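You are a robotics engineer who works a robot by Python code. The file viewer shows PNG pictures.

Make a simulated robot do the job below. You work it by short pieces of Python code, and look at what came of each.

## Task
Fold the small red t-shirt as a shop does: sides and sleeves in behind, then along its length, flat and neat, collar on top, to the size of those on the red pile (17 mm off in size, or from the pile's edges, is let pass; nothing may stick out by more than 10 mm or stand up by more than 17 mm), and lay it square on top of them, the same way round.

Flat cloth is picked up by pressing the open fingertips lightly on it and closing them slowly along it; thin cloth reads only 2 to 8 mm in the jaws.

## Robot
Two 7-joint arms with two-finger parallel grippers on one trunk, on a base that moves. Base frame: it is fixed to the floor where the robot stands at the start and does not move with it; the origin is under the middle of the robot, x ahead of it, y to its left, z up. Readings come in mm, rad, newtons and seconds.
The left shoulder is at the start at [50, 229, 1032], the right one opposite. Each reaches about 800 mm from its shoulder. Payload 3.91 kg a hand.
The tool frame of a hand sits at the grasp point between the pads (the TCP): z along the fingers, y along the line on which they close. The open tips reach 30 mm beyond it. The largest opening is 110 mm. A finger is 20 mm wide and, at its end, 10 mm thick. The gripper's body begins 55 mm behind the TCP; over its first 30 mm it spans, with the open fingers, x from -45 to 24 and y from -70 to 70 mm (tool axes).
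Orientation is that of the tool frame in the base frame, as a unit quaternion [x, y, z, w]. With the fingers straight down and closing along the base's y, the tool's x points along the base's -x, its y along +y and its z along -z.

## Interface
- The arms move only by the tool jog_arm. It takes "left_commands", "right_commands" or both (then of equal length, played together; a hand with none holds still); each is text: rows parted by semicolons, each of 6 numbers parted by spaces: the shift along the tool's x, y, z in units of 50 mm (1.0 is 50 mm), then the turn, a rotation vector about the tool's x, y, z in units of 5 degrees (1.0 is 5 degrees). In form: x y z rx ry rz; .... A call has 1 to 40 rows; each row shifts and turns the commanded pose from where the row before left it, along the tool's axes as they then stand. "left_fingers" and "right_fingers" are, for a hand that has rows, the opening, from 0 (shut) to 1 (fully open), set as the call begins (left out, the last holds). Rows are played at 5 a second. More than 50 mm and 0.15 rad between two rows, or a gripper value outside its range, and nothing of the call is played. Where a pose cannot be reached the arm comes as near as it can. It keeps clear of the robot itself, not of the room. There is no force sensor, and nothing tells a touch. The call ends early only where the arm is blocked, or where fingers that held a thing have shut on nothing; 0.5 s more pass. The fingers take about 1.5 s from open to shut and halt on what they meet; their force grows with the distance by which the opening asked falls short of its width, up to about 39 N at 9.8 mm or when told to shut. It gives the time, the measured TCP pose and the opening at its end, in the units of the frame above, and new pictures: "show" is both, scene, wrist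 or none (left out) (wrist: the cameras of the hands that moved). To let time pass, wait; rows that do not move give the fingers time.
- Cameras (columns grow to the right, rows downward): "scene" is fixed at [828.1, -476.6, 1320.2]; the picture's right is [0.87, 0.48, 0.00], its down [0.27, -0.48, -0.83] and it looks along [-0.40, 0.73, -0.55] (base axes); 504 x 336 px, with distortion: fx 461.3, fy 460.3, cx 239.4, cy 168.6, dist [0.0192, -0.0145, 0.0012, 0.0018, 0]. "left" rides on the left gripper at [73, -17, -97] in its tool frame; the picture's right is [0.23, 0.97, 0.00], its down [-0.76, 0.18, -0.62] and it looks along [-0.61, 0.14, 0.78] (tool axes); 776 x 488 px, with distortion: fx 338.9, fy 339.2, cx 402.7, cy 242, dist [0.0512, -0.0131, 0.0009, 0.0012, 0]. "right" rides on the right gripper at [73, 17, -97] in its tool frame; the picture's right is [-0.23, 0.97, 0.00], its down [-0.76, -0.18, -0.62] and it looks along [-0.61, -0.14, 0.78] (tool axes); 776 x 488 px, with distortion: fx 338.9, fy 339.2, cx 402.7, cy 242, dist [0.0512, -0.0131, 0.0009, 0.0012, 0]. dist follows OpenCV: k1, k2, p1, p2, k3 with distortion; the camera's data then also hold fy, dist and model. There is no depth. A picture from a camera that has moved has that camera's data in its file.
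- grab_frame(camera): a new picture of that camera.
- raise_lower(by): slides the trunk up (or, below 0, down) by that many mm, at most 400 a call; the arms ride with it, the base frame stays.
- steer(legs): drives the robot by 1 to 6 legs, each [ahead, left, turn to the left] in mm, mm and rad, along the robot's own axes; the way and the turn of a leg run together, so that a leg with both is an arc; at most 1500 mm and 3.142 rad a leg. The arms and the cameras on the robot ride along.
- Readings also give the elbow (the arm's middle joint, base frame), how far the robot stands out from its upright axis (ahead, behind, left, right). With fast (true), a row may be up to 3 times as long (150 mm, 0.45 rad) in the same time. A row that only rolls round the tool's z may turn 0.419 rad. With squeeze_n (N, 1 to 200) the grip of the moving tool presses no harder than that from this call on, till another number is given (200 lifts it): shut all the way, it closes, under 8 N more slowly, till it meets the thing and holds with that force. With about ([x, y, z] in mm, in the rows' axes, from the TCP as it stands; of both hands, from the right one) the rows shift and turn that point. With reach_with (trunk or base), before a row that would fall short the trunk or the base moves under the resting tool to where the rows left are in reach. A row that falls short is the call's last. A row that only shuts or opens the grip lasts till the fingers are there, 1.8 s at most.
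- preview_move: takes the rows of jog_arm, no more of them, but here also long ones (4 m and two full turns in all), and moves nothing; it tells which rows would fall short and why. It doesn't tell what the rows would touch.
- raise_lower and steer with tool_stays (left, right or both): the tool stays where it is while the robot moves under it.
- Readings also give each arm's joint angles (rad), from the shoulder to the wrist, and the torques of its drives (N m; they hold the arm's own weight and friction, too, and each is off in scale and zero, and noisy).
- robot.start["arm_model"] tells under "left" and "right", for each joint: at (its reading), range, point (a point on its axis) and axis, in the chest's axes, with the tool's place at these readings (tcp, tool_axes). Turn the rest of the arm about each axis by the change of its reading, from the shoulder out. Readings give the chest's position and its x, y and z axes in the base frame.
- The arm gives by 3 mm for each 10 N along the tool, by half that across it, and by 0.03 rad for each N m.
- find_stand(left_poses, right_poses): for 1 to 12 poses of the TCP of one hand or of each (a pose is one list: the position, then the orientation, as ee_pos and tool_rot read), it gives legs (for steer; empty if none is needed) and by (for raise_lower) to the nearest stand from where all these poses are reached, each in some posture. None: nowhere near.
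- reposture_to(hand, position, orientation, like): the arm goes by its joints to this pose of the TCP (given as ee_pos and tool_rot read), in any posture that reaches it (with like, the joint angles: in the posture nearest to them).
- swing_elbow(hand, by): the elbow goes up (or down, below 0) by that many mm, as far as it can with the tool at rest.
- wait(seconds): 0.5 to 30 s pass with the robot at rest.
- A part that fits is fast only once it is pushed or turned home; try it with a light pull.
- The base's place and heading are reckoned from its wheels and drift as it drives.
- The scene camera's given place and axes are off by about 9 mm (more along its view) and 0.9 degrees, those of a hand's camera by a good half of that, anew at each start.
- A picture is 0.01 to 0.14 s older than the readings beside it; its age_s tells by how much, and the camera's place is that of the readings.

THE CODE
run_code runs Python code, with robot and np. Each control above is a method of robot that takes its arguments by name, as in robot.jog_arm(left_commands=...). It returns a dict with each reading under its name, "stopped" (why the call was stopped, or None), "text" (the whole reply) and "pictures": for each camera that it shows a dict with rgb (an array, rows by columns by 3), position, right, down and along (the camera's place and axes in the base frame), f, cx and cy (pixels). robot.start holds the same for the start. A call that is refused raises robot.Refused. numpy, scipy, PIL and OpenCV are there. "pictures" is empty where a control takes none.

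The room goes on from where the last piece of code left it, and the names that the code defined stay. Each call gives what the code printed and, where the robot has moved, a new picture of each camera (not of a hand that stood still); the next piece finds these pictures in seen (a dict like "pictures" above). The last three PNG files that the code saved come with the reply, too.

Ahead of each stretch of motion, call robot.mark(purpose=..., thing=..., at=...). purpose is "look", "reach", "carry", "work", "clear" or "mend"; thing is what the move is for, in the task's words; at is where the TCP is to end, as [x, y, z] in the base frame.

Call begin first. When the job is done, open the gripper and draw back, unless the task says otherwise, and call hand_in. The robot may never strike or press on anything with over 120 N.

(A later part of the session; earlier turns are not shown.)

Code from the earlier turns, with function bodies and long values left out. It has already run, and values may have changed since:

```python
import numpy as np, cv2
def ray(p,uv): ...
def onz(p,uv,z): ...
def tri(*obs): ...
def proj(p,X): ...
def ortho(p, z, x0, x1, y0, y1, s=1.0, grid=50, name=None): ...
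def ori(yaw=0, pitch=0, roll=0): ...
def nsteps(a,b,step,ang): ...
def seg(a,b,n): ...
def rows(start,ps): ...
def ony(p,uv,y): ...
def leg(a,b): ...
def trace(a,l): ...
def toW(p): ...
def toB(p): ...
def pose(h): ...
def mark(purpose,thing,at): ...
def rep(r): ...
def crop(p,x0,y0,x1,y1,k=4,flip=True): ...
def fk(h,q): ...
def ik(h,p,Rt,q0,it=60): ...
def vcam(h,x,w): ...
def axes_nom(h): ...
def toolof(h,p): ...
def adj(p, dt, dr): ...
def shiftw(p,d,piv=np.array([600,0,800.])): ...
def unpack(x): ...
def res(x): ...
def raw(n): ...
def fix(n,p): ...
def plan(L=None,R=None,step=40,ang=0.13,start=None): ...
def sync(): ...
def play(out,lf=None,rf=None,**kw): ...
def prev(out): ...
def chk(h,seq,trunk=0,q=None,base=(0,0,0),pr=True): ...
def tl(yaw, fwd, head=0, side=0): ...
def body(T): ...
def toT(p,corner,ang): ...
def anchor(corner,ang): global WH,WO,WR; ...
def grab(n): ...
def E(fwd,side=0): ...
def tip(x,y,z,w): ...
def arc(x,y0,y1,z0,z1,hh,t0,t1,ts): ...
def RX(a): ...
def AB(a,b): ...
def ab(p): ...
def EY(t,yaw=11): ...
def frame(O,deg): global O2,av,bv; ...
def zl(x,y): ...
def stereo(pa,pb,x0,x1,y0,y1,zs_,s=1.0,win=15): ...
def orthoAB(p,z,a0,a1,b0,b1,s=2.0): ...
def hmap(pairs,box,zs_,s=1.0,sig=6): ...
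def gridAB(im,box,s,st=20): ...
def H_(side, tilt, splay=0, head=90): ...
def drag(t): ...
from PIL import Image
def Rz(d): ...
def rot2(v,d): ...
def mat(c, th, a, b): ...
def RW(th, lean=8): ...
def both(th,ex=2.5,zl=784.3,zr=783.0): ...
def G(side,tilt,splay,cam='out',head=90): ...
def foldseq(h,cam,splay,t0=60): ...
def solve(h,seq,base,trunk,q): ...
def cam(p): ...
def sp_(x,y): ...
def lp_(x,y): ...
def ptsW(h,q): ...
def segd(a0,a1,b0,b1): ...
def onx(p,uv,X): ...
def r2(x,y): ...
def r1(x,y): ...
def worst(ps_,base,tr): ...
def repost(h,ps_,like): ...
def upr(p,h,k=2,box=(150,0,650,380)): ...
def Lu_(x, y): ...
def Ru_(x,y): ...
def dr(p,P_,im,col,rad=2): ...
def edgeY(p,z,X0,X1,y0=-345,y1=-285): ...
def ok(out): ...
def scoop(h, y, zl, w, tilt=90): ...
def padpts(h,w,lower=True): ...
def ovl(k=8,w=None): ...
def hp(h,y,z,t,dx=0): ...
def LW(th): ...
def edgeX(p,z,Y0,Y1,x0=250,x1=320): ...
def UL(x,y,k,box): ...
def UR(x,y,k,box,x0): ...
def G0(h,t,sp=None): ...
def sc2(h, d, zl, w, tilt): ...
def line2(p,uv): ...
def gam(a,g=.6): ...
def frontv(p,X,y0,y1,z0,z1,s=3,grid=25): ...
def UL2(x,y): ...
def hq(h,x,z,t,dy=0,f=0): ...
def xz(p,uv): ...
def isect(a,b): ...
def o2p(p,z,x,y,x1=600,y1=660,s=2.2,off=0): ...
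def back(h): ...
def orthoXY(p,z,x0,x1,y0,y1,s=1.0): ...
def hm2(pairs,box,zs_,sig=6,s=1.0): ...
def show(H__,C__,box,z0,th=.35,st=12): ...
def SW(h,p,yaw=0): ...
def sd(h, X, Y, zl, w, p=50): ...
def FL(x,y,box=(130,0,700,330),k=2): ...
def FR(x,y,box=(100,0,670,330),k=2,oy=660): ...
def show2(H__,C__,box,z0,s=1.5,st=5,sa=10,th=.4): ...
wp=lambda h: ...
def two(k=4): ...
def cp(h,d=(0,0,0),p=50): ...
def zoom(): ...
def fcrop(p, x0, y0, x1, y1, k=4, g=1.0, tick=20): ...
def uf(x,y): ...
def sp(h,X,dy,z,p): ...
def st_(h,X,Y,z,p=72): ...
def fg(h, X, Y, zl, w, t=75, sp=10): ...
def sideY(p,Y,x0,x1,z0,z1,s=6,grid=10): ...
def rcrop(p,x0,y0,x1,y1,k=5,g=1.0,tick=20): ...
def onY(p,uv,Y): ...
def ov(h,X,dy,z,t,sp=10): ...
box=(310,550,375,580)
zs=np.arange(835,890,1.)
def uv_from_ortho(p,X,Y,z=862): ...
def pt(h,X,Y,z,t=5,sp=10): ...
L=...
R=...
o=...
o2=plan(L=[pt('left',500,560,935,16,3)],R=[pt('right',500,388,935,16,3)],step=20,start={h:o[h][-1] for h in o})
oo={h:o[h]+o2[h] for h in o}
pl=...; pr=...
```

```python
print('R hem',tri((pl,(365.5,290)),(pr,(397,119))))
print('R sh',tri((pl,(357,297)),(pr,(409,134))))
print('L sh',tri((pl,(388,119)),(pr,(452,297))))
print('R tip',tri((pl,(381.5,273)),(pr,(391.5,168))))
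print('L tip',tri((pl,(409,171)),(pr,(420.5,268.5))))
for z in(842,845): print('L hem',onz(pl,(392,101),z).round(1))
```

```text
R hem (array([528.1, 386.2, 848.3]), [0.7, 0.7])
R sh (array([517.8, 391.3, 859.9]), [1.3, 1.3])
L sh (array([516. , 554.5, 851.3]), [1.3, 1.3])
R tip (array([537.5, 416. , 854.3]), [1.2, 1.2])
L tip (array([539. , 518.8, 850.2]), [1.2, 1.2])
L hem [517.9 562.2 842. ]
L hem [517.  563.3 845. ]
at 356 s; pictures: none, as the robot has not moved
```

```python
Wn=Rz(45)*G0('right',35,0);print(Wn.as_matrix().round(2))
n_=np.array([.707,-.707,0]);C_=np.array([531.,391,841])
q=lambda d,dz=0:tip(*(C_+n_*d+[0,0,dz]),Wn)
mark('work','small red t-shirt',q(0)[0])
o=plan(R=[q(20,50),q(19,8),q(15,0),q(-1,0),q(-1,0),q(-1,0),q(14,1),q(16,30)],step=[16,16,7,4,4,4,7,15],ang=.12);print(len(o['right']))
o2=plan(R=[pt('right',490,388,940,16,3)],step=22,ang=.13,start={'right':o['right'][-1]})
if ok({'right':o['right']+o2['right']}):
    r=play(o,rf=0)
    mark('clear','small red t-shirt',pt('right',490,388,940,16,3)[0])
    r=play(o2,rf=1)
    pl=grab('left');pr=grab('right');pl_n,pr_n=pl,pr
    Image.fromarray(np.hstack([gam(ortho(pl,853,400,570,360,590,4,10),1.4),gam(ortho(pr,853,400,570,360,590,4,10),1.1)])).save('a.png')
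    Image.fromarray(np.hstack([rcrop(pl,310,220,400,320,8,1.5,10),rcrop(pr,355,95,445,195,8,1.2,10)])).save('b.png')
```

```text
[[ 0.71 -0.58  0.41]
 [-0.71 -0.58  0.41]
 [-0.   -0.57 -0.82]]
23
every row is in reach
t 360.6 stopped: None
  left [492.4 561.  963.6] z [ 0.28 -0.05 -0.96] y [ 0.96 -0.    0.28] w 110.0 q [0.969, 0.016, -0.564, 0.909, 0.4, -1.494, -1.133] elb [ 167.  692. 1104.]
  right [530.5 367.3 894.9] z [ 0.4   0.4  -0.82] y [-0.58 -0.58 -0.57] w 0.0 q [0.988, 0.033, -0.527, 0.506, 0.852, -0.949, -2.306] elb [ 164.  240. 1109.]
  base [-151.   477.1    0. ] -0.73 chest [-150.8  474.4 1266. ]
   right off aim [ 0.4 -0.2 -0.7] 0.3 tq [15.26, -0.83, 2.1, 5.06]
t 362.6 stopped: None
  left [492.4 560.8 963.7] z [ 0.28 -0.05 -0.96] y [ 0.96 -0.    0.28] w 110.0 q [0.969, 0.016, -0.564, 0.909, 0.4, -1.494, -1.133] elb [ 167.  692. 1104.]
  right [482.5 386.4 968.4] z [ 0.27  0.05 -0.96] y [-0.96 -0.   -0.27] w 110.0 q [0.974, 0.002, -0.607, 0.932, 0.429, -1.51, -1.117] elb [ 161.  251. 1105.]
  base [-151.   477.1    0. ] -0.73 chest [-150.7  474.2 1266. ]
   right off aim [ 0.7 -0.  -0.4] 0.3 tq [14.93, -1.58, 2.34, 5.26]
at 363 s; pictures: scene, right, a.png, b.png
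```

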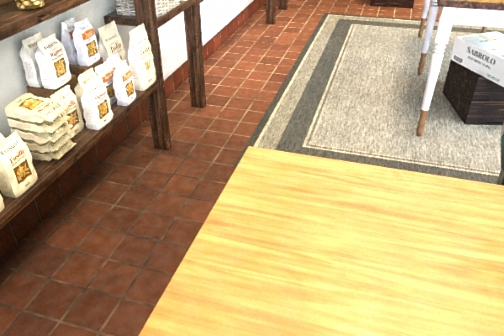

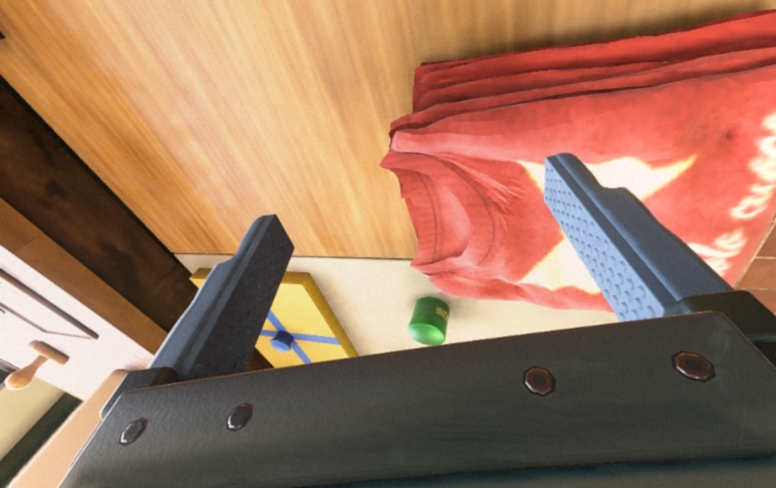

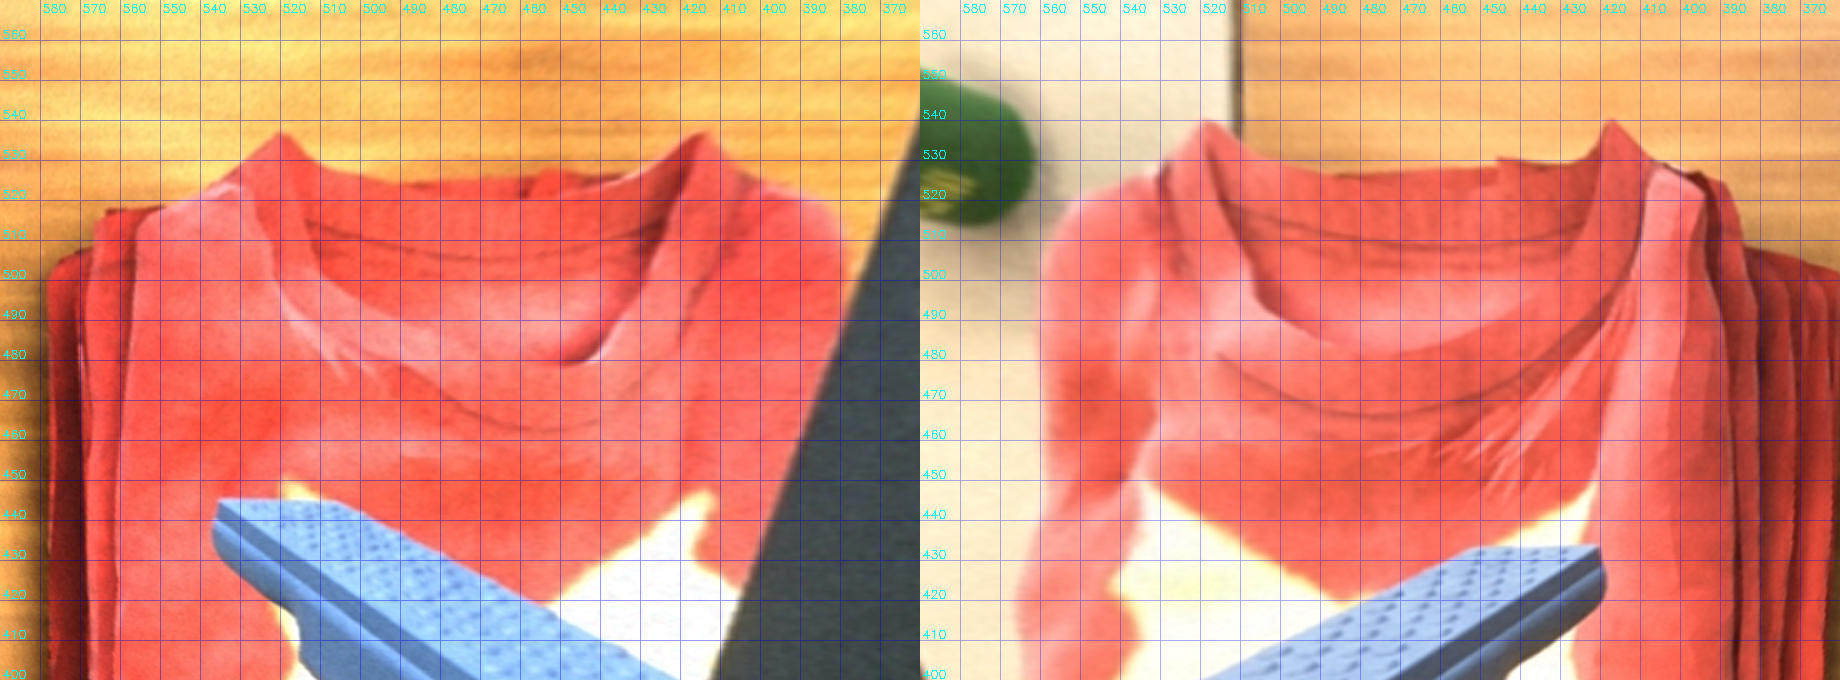

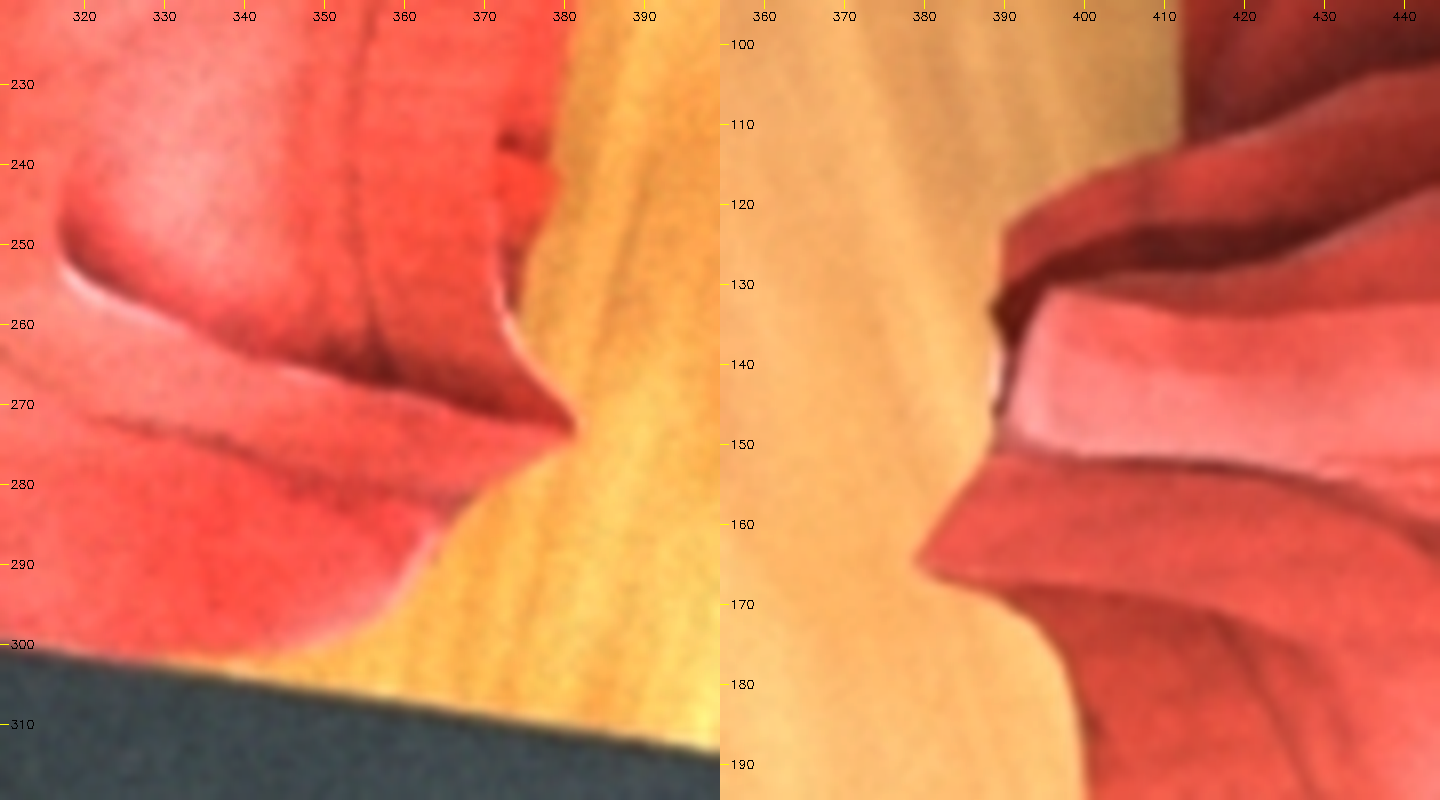

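```python
mark('clear','small red t-shirt',ov('left',270,95,975,35)[0])
o=plan(L=[ov('left',270,95,975,35)],R=[ov('right',270,95,975,35)],step=30,ang=.12)
if ok(o):
    r=play(o)
    pl=grab('left');pr=grab('right');pl_p,pr_p=pl,pr
    Image.fromarray(np.hstack([gam(ortho(pl,855,290,570,350,600,3,25),1.3),gam(ortho(pr,855,290,570,350,600,3,25),1.0)])).save('a.png')
    H1,C1=hm2([(pl_n,pl_p)],box,zs,sig=6);show(H1,C1,box,835,.4)
    H2,C2=hm2([(pr_n,pr_p)],box,zs,sig=6);show(H2,C2,box,835,.4)
```

```text
every row is in reach
t 364.9 stopped: None
  left [ 253.4  573.8 1000. ] z [ 0.57 -0.18 -0.81] y [ 0.82 -0.    0.57] w 110.0 q [0.246, 0.379, -0.613, 2.306, 0.204, -1.677, -0.819] elb [ -8. 804. 986.]
  right [253.  373.5 999.4] z [ 0.56  0.17 -0.81] y [-0.82 -0.   -0.57] w 110.0 q [0.3, 0.391, -0.672, 2.281, 0.23, -1.665, -0.789] elb [ -5. 136. 992.]
  base [-151.   477.1    0. ] -0.73 chest [-150.6  474.3 1266. ]
   left off aim [0.4 0.1 0.8] 0.2 tq [5.83, -0.43, 2.37, 1.37]
   right off aim [-0.   0.2  0.2] 0.2 tq [7.38, -0.97, 2.86, 3.94]
     580 568 556 544 532 520 508 496 484 472 460 448 436 424 412 400 388 376
 550  50  42  42  42  42  41  40  40  40  39  52  52  52  23  25  31  16  16
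 538  42  42  19  20  23  23  22  22  52  52  19  19  25  26  26  26   .  26
 526  40  15  18  22  23  22  23  23  31  15  14  19  23  25  24   .   .  26
 514   .  15  17   .  24  22  22  40  32  31  10   8  23  24  28  30  28  20
 502   .   .   .   .   .   .   .  30  28  26   9   9  26  26  28  30  23  18
 490   .   .   .   .  28   .  51  32  45  26   .  12  28  27  28   .   .   .
 478   0   .   .  33  53  51  50  35  20  54  53  29  28  28  28   .   .  54
 466  14   9  35  33  32  32  49  36  37  36  48  46  29  26   .   .   .  29
 454  21   0  30  30  32  33  49  36  36  35  11  12  28  27   .  35   .   .
 442   0   0   0  17   .  34  31  30  36  31  29  29  27  28   .   .   .   .
 430   0   0   0   .   .   .  30  26  23  29  30  29  28  28   .  21  52  51
 418   0   0   0  33  32   0   .   .   .  29  30  29  29  29  27   6   4   2
 406   0   0   1  34  34  11   .   .   .   .   0  54   9  10  11   .   .   2
 394   0   0   3  33  31   9   .   .   3   .  30  32   .   .   .   .   .   .
 382   2   0  47  33  32  32  32   .   8  40   .  33   .   .   .   .   .   .
 370   2   0  29  45  31  32  32  33   .   .  34   .   .   4   .   .   .  49
 358   6   0   .   .  29  30  31  32  32  34  54   .   .   .   .   .   .  21
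 346   .   .  50  49  26  31  31  31  33  33   0   .   .   .  50   .   .   .
 334   .   .   .   .  23  24  29  32  32  29  15   .   .  20   .   .  27  28
 322   .   .   .   .  25  26  28  33  10   8  43  13   .   .   .   .   .   .
     580 568 556 544 532 520 508 496 484 472 460 448 436 424 412 400 388 376
 550  47  48  47  12  15  16   8   7   8   8  48  16  16  20  20  27  37  37
 538  47  48  47  17  16  16   .  16  15   9   9  14  15  16  20  21  20  48
 526  48   .  19  19  18  17  16  17  14   9   9  37  15  16  19  21  11  18
 514   1  15  22  22  19  19  19  16  16  13  12   .  54  19  20  23  15  18
 502   4  13  23  25  24  24   .   .  20  24  24  16  18  20  19  24  30   .
 490   3  16  24  28  26  54  13  16   9  23  44  43  41  20  20  28   1   0
 478   2   2  25  27  26  28  15  30  31  54  45  44  22  21  21  30   5   0
 466  42   .   .  33  27  28  29  32  32  46  30  28  23  22  22  28   5   8
 454   .   .   .  23  24  28  30  32  33  31  30  27  24  22  23  30   6   7
 442  34  48   .   5  24  29  30  29  27  27  25  24  24  22  44  18  29   6
 430   4  35  10  10  13  28  29  28  26  26  24  24  24   .  47  31  20  39
 418  15  23   1   4  28  28  31  28  26  26  24   .   .   .   9  11  16  20
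 406  16  21   3  29  29  10   9  49   .  23   .   .  18  32  35  33  16  47
 394   3   5  27  28  10  49   .  30  28   .   7   .  21  30  32   0  17  20
 382  12  19  27   .   .   .  32  31   .  38  30   .  31  31  32   0  29  31
 370   .   .  28  36   .   4  32  32   1  41   .  30  31  30  31   0   7   7
 358  32  19  26   .   .   .   .  42  31   .  40  29  29  29  25   0   2   2
 346  42   .   .   .   .   .  49  53  29  30  28  28  27  25  17  49   0   .
 334   .   .   .  19   .  10  50  26  26  26  27  27  24  40  16  17   .   .
 322  51   .   .  16  24   .   4   4  40  35   4  26  24  18  18  19   .   .
at 365 s; pictures: scene, right, left, a.png
```

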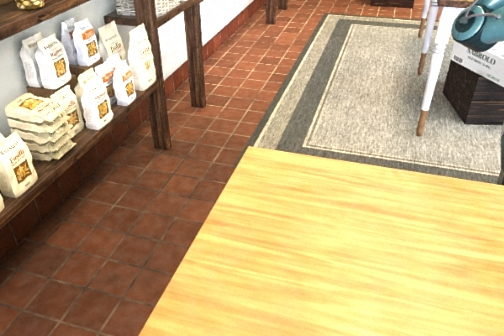

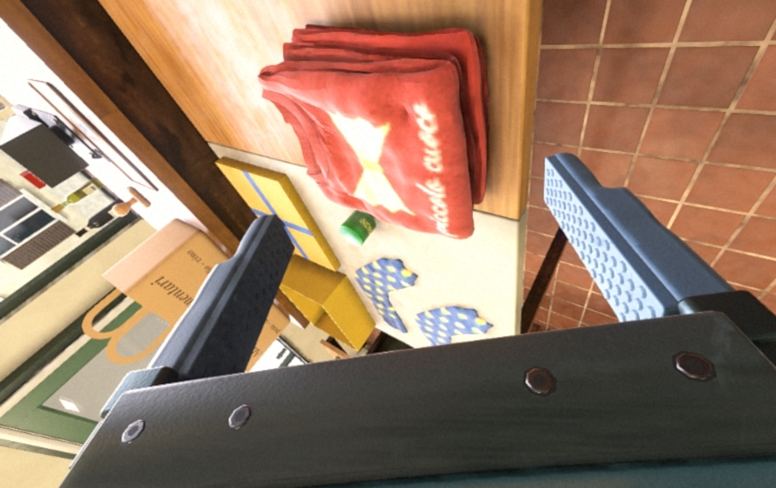

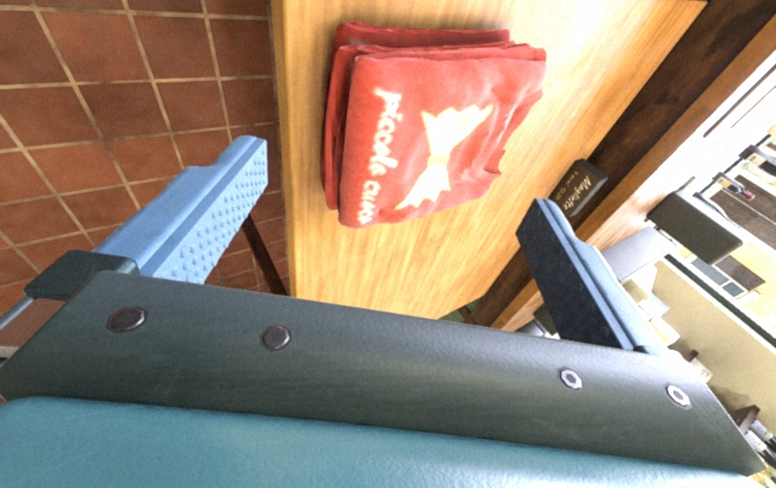

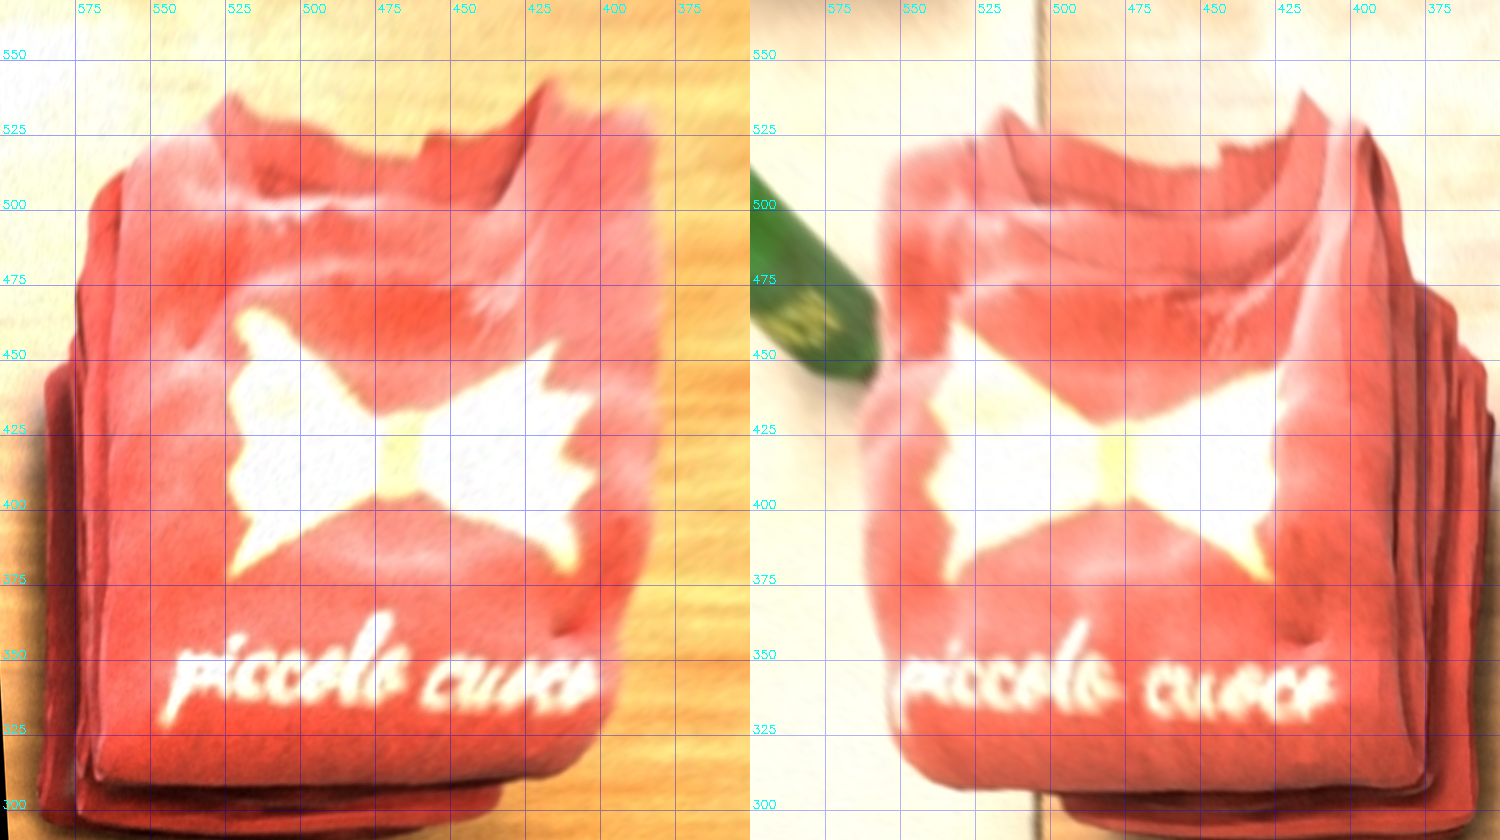

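```python
mark('work','small red t-shirt',pt('left',412,489,844,2,20)[0])
L=[pt('left',395,505,915,8,18),pt('left',412,489,880,2,20),pt('left',412,489,862,2,20),pt('left',412,489,844,2,20),pt('left',412,489,844,2,20),pt('left',412,489,844,2,20)]
R=[pt('right',400,415,915,8,18),pt('right',420,428,880,5,20),pt('right',420,428,862,5,20),pt('right',420,428,848,5,20),pt('right',420,428,848,5,20),pt('right',420,428,848,5,20)]
o=plan(L=L,R=R,step=[28,16,9,6,5,5],ang=.12);print(len(o['left']))
if ok(o):
    r=play(o,lf=80/110,rf=76/110)
    pl=grab('left');pr=grab('right')
```

```text
16
every row is in reach
t 368.1 stopped: None
  left [411.6 499.6 873.8] z [ 0.03 -0.34 -0.94] y [ 1.   -0.    0.04] w 80.0 q [0.761, -0.024, -0.494, 0.925, 0.621, -1.454, -1.168] elb [ 129.  681. 1054.]
  right [418.  418.  876.3] z [ 0.08  0.34 -0.94] y [-1.   -0.   -0.09] w 76.0 q [0.77, 0.031, -0.555, 0.951, 0.688, -1.412, -1.197] elb [ 123.  242. 1055.]
  base [-151.   477.1    0. ] -0.73 chest [-151.1  474.2 1266.5]
   left off aim [0.6 0.3 1.6] 0.2 tq [9.91, -1.1, 1.8, 1.67]
   right off aim [0.5 0.3 0.2] 0.1 tq [12.76, -1.61, 2.27, 4.86]
at 369 s; pictures: scene, right, left
```

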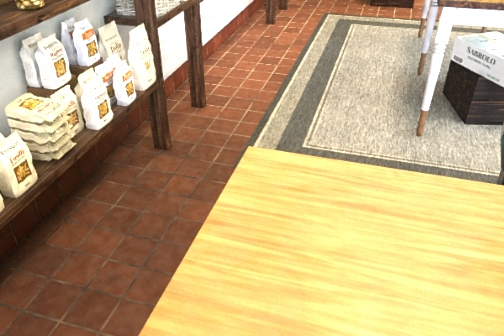

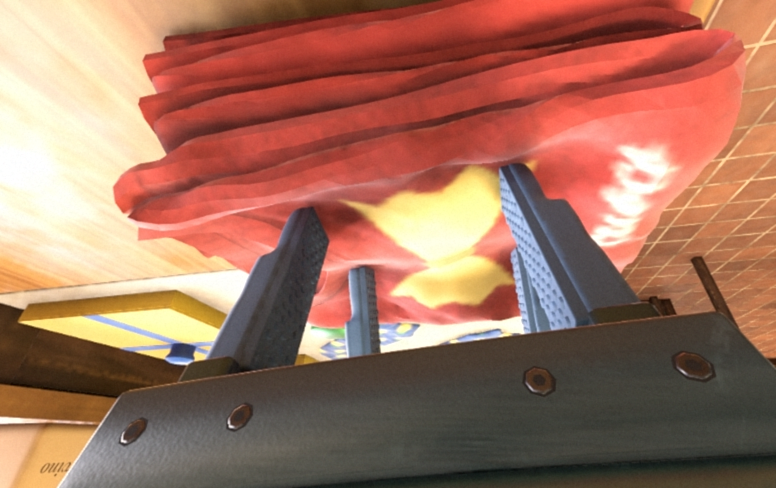

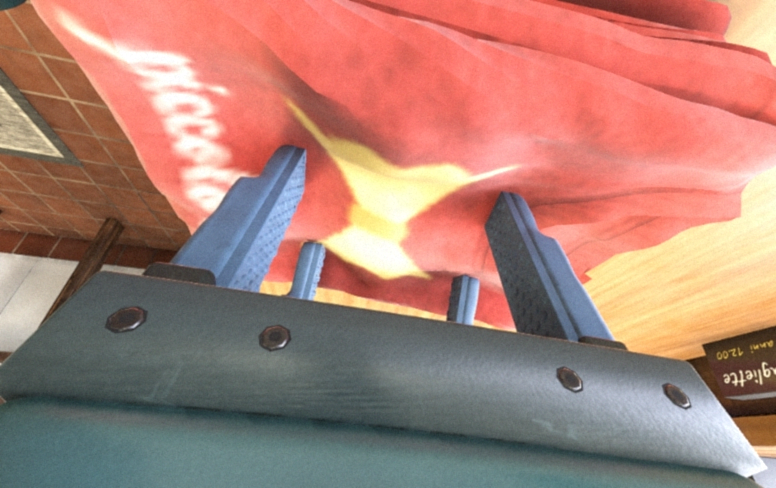

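```python
mark('clear','small red t-shirt',pt('left',430,555,935,14,5)[0])
o=plan(L=[pt('left',412,489,862,2,20),pt('left',412,491,885,2,20),pt('left',430,555,935,14,5)],R=[pt('right',420,428,864,5,20),pt('right',420,426,887,5,20),pt('right',430,392,935,14,5)],step=[6,12,22],ang=.12)
if ok(o):
    r=play(o)
    pl=grab('left');pr=grab('right');pl_q,pr_q=pl,pr
    Image.fromarray(np.hstack([gam(ortho(pl,855,290,570,350,600,3,25),1.3),gam(ortho(pr,855,290,570,350,600,3,25),1.0)])).save('a.png')
```

```text
every row is in reach
t 371.1 stopped: None
  left [423.7 557.3 964.1] z [ 0.24 -0.08 -0.97] y [0.97 0.   0.24] w 80.0 q [0.782, 0.119, -0.586, 1.323, 0.449, -1.679, -1.009] elb [ 133.  724. 1059.]
  right [423.3 389.2 963.8] z [ 0.24  0.09 -0.97] y [-0.97 -0.   -0.24] w 76.0 q [0.824, 0.115, -0.661, 1.285, 0.503, -1.642, -0.991] elb [ 132.  217. 1068.]
  base [-151.   477.1    0. ] -0.73 chest [-150.7  474.1 1266.4]
   left off aim [ 0.9 -0.3  0.1] 0.3 tq [10.73, -0.68, 3.12, 1.49]
   right off aim [ 0.6 -0.2 -0.2] 0.2 tq [13.35, -1.55, 3.08, 4.86]
at 371 s; pictures: scene, right, left, a.png
```

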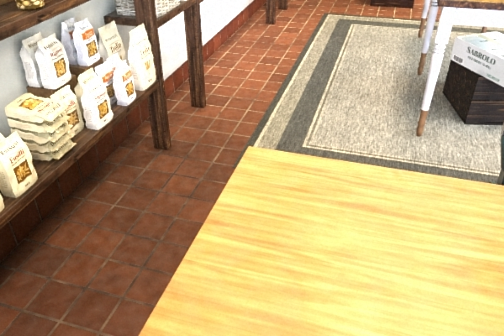

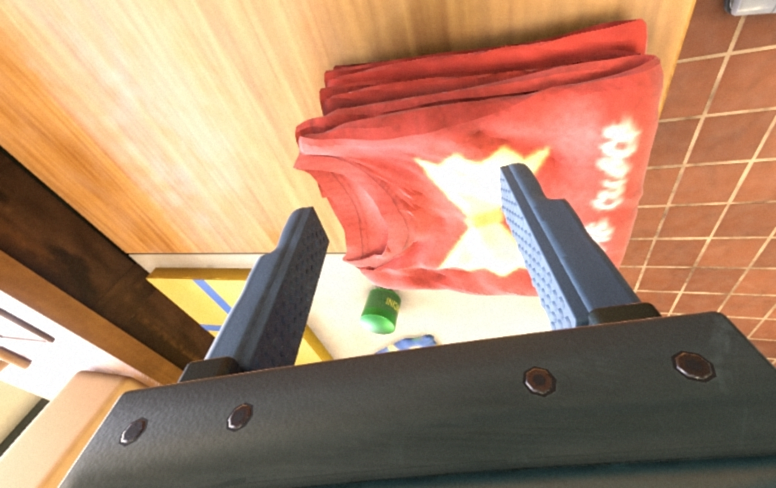

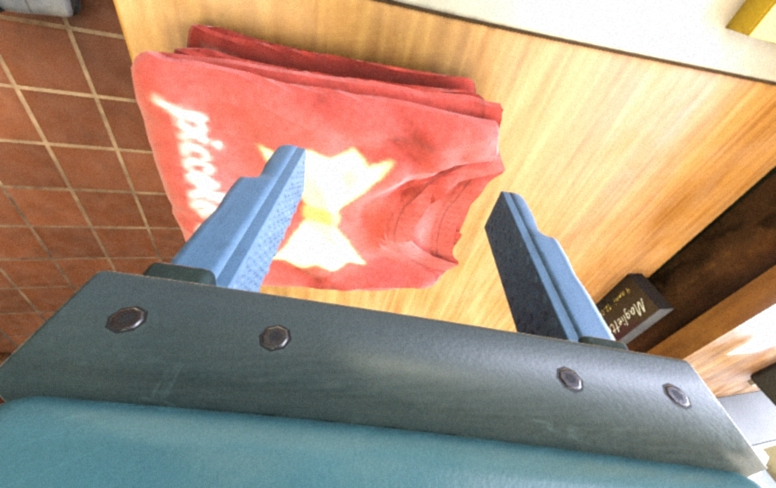

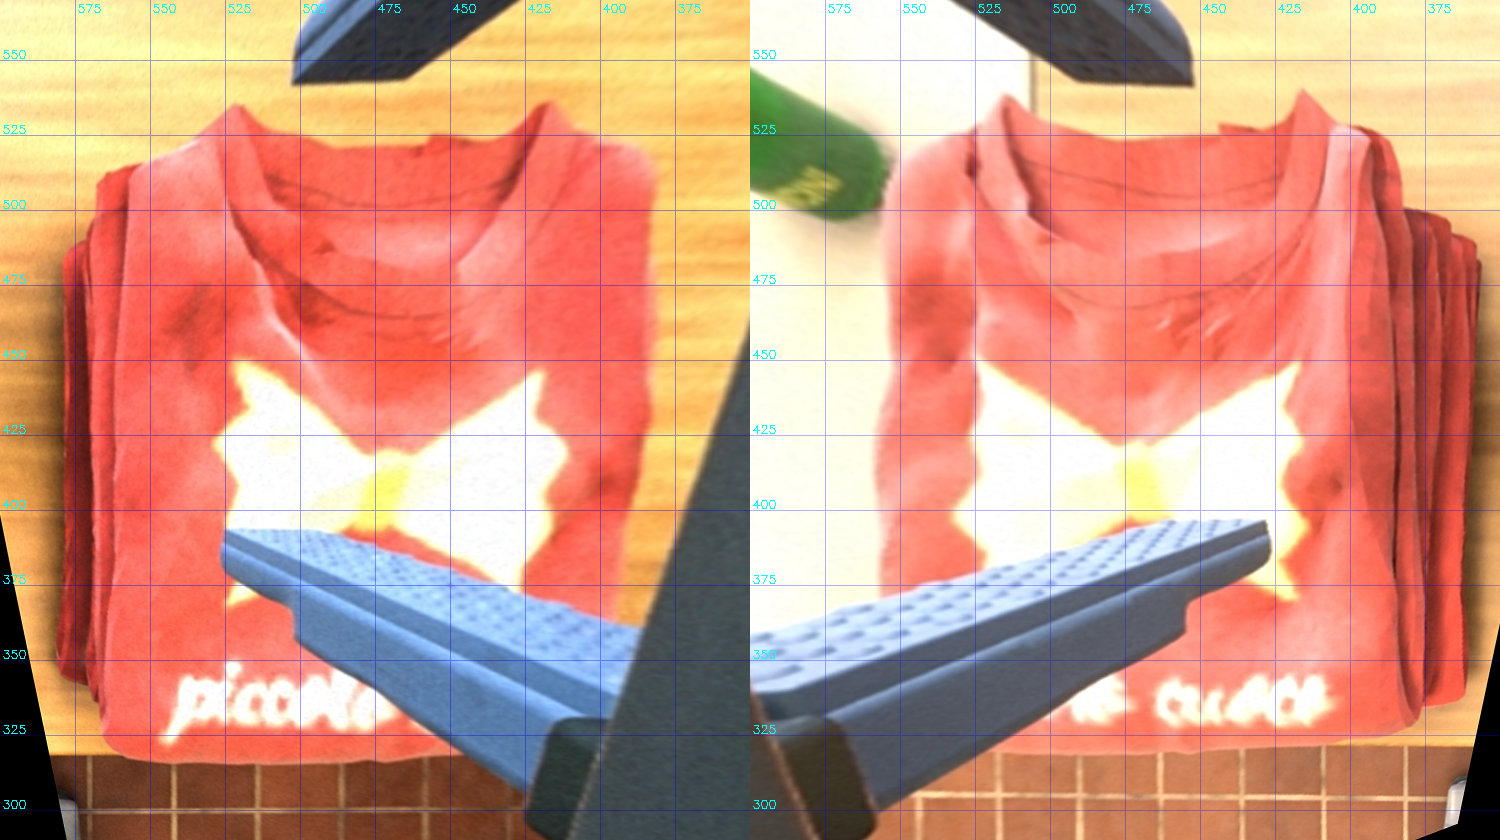

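```python
mark('clear','small red t-shirt',ov('left',270,95,975,35)[0])
o=plan(L=[ov('left',270,95,975,35)],R=[ov('right',270,95,975,35)],step=30,ang=.12)
if ok(o):
    r=play(o,lf=1,rf=1)
    pl=grab('left');pr=grab('right');pl_r,pr_r=pl,pr
    Image.fromarray(np.hstack([gam(ortho(pl,855,290,570,350,600,3,25),1.3),gam(ortho(pr,855,290,570,350,600,3,25),1.0)])).save('a.png')
    H1,C1=hm2([(pl_q,pl_r)],box,zs,sig=6);show(H1,C1,box,835,.45)
    H2,C2=hm2([(pr_q,pr_r)],box,zs,sig=6);show(H2,C2,box,835,.45)
    Image.fromarray(np.hstack([rcrop(pl,300,0,570,250,3,1.2),rcrop(pr,240,0,510,250,3,1.0)])).save('b.png')
```

```text
every row is in reach
t 372.8 stopped: None
  left [253.7 574.2 999.9] z [ 0.57 -0.17 -0.81] y [0.82 0.   0.57] w 110.0 q [0.262, 0.396, -0.632, 2.304, 0.211, -1.674, -0.787] elb [ -5. 810. 990.]
  right [253.4 372.7 999.6] z [ 0.56  0.18 -0.81] y [-0.82  0.   -0.57] w 110.0 q [0.316, 0.415, -0.688, 2.279, 0.25, -1.653, -0.759] elb [ -2. 129. 997.]
  base [-151.   477.1    0. ] -0.73 chest [-150.5  474.2 1266.8]
   left off aim [0.7 0.4 0.7] 0.2 tq [5.62, 0.01, 2.17, 1.27]
   right off aim [ 0.3 -0.6  0.4] 0.3 tq [6.65, 0.21, 3.54, 4.21]
     580 568 556 544 532 520 508 496 484 472 460 448 436 424 412 400 388 376
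 550  42  30  42  31  32   1   .  14   .   .  33   .  22  22  23  23  50  44
 538   .   .   .  32  23  22  20   .   .  23  20  18  23  25  24  24  43  43
 526  52  15  52  24  23  21  22  22  18  15  13  19  22  25  24  32  32  43
 514  15  15   1  26  24  22  23  21  17  15  15  19  21  26  25  32  32  20
 502  22   5   6   .  26  25   .   .   .   .  19  18  24  26  28  31  21  20
 490  27  27   3  28  26  27  30   .  33  21  20   .  25  24  33  32  21  18
 478   0   .   1  31  28  26  26  53   .   .   .  27  25  24  52  34  22  17
 466  10   0   0  32  29  27  27  27  28   .   .  28  26  50  43  27  28  17
 454  18  15   0  30  29  29  27  25  28  30  48  28  54  24  30  29  21  18
 442   .   .   1  26  25  29  28  26  25  25   9  27  26  25  40  30  27  20
 430   0   1   9  26  26  27  29  26  24  25  27  27  27  27  30  33  29  19
 418   0   0  30  29  26  24  27  25  25  26  28  28  27  28  30  34  26  18
 406   0   0   0  51  49  25  15   7  19  19  28  32  29  29  31  30  22  16
 394   0   0   6  32  31   0  53  40  18  19  22  25  25  25  25  24  21  11
 382   0   0   .  32  29   .  53  36  41   .  22  26  25  24  25  24  18  10
 370   2   0  31  30  26  26   .   .  42  45   .   .  51  45  37  24  19  12
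 358   0   0  27  26  26  25  23   .   .   .   .  17  19   .   .   .   .  50
 346   0   0  22  26  26  26  24  23   .  31  32  36   .   .   .   .   .   .
 334   .   .  33  28  27  26  25  25  26  27  33   .   3   .   .   .   .   .
 322   .   .   .   .  25  25  25  25  25  33  33   .   .   .  24   .   .   .
     580 568 556 544 532 520 508 496 484 472 460 448 436 424 412 400 388 376
 550   7   .   .  16  17  16  47  14  15   6   8   9  10  15  18  43  37  37
 538  19   .  16  18  18  16  32  16  15   8   8  13  14  15  18  20   0   1
 526   .   .   .  20  12  15  16  17  14   8   7   9  13  15  17  20   8  13
 514   0   .   .   0  17  17  18  13  12  10   9  11  14  17  19  23  13  17
 502   2   .   .   .  23  19  20   .  13  15  15  13  15  17  19  25  24  24
 490   3  13  10  17  24  22  23  25   .  16   .   .  17  17  19  27   0  31
 478   0   0  19  21  24  22   .  24  27  25   .  47  46  18  19  28   9   7
 466   1   .   .  24  26  48  21  21  23  25  27  25  21  19  19  27  31  16
 454   .   .   .  23  24  51  23  22  23  23  27  24  22  19  19  27  29  18
 442   .  15  17  21  21  22  24  23  20  19  21  22  22  20  21  26  29  17
 430  15   0  21  22  22  23  24  22  20  20  22  23  22  22  24  27  26  19
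 418  16  23  26  26  24  22  22  21  20  21  22  23  23  25  24  27  19  19
 406  14  21  31  35  25  24  24  39  14  14  14   3  16  21  21  22  19  19
 394   4  24  28  28  22  21  16  15  47   .   .  49  49  20  20  22  21  21
 382   5   5  31  35  37  54   .  47  29  30   .   .   .  19  20  22  23  24
 370   9   .   .   .   .   5   5  30  28   .   .   .  18  16  17  20   9   9
 358   .   .   .   .   .   .  22  22  42  40  40   .  23  19  22  24   0   5
 346   .   .   .   .   .   .   .  41  32  33   .  25  24  23  24  24   2   5
 334   .   .   .   5   .   .   .  52  22  23  23  22  22  22  23  23   5   0
 322   .   .   .   .   .   .   .  50  22  23   .  20   .   .   .   .  49  49
at 373 s; pictures: scene, right, left, a.png, b.png
```

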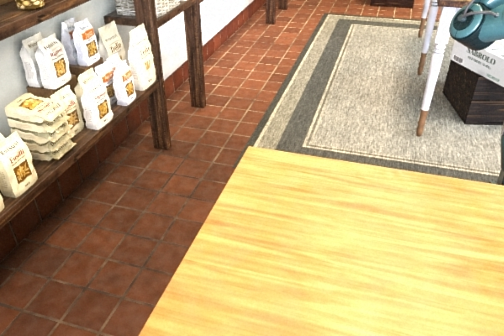

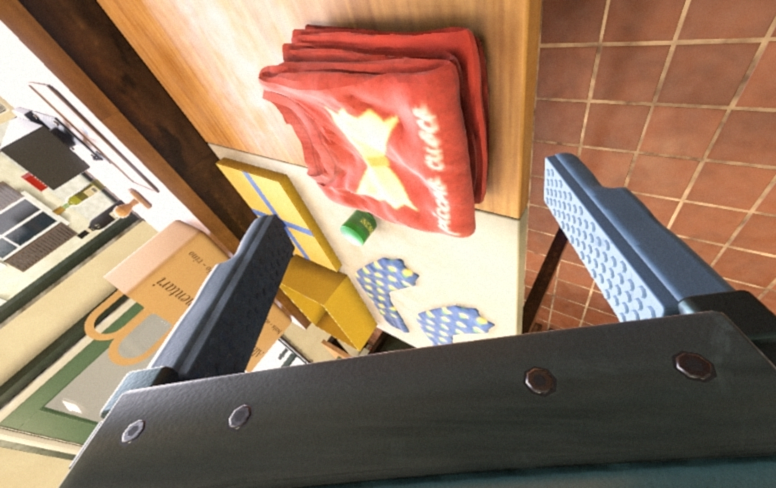

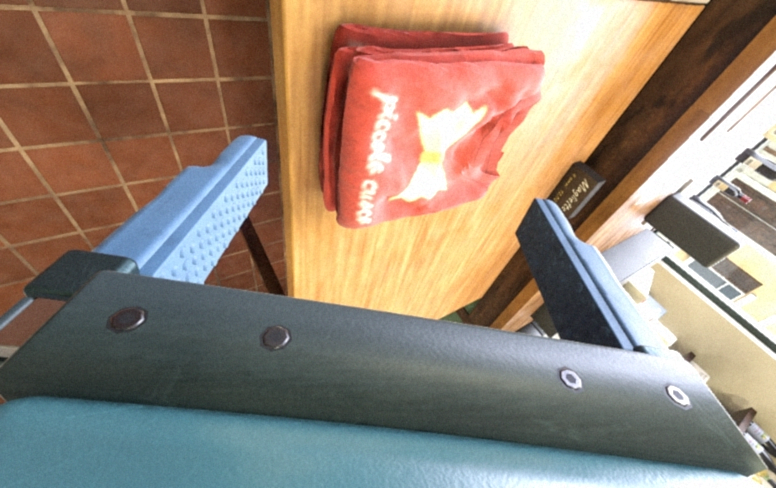

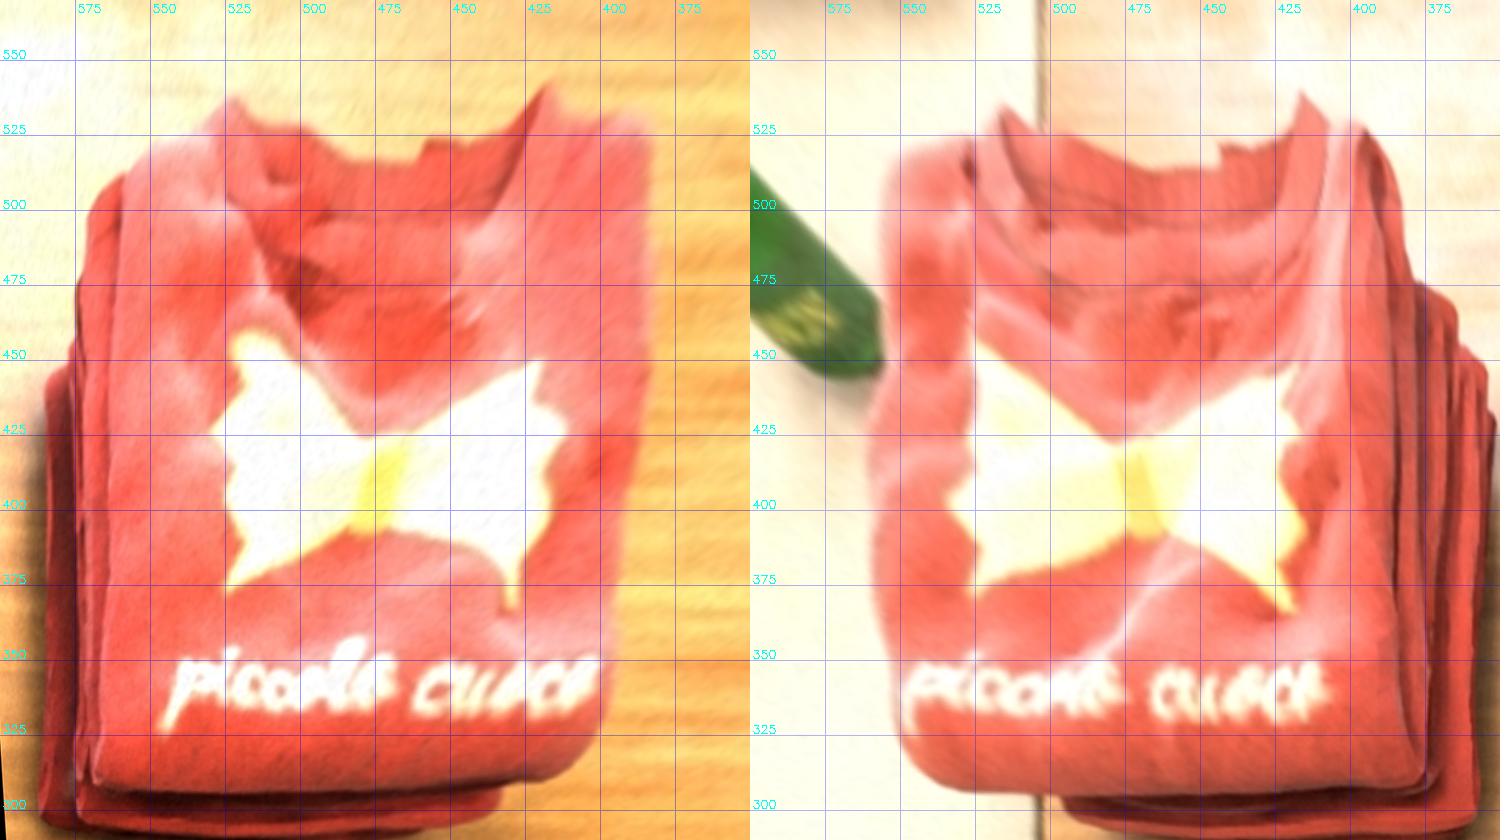

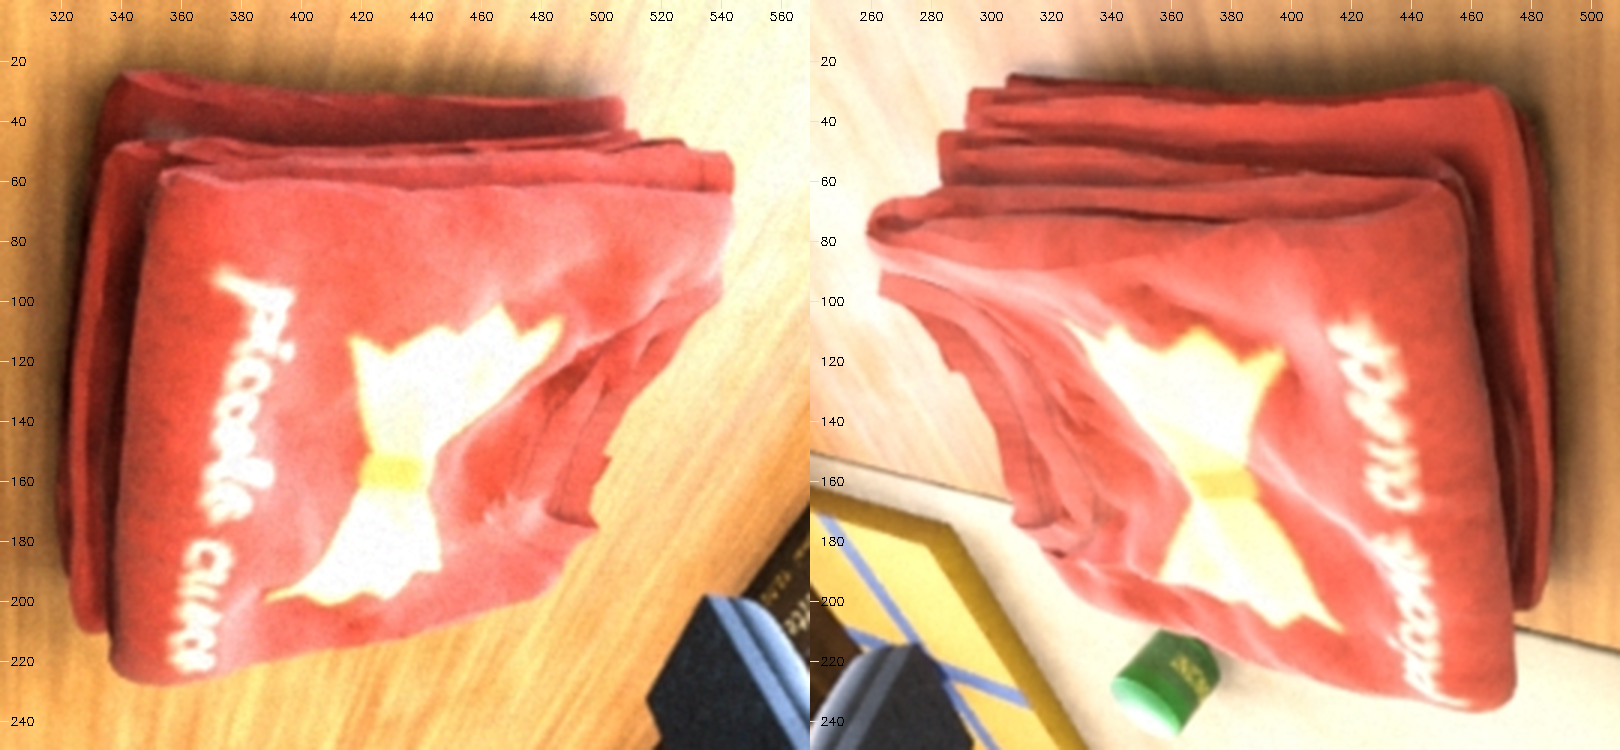

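Request:
hand_in()

```text
Handed in.
```

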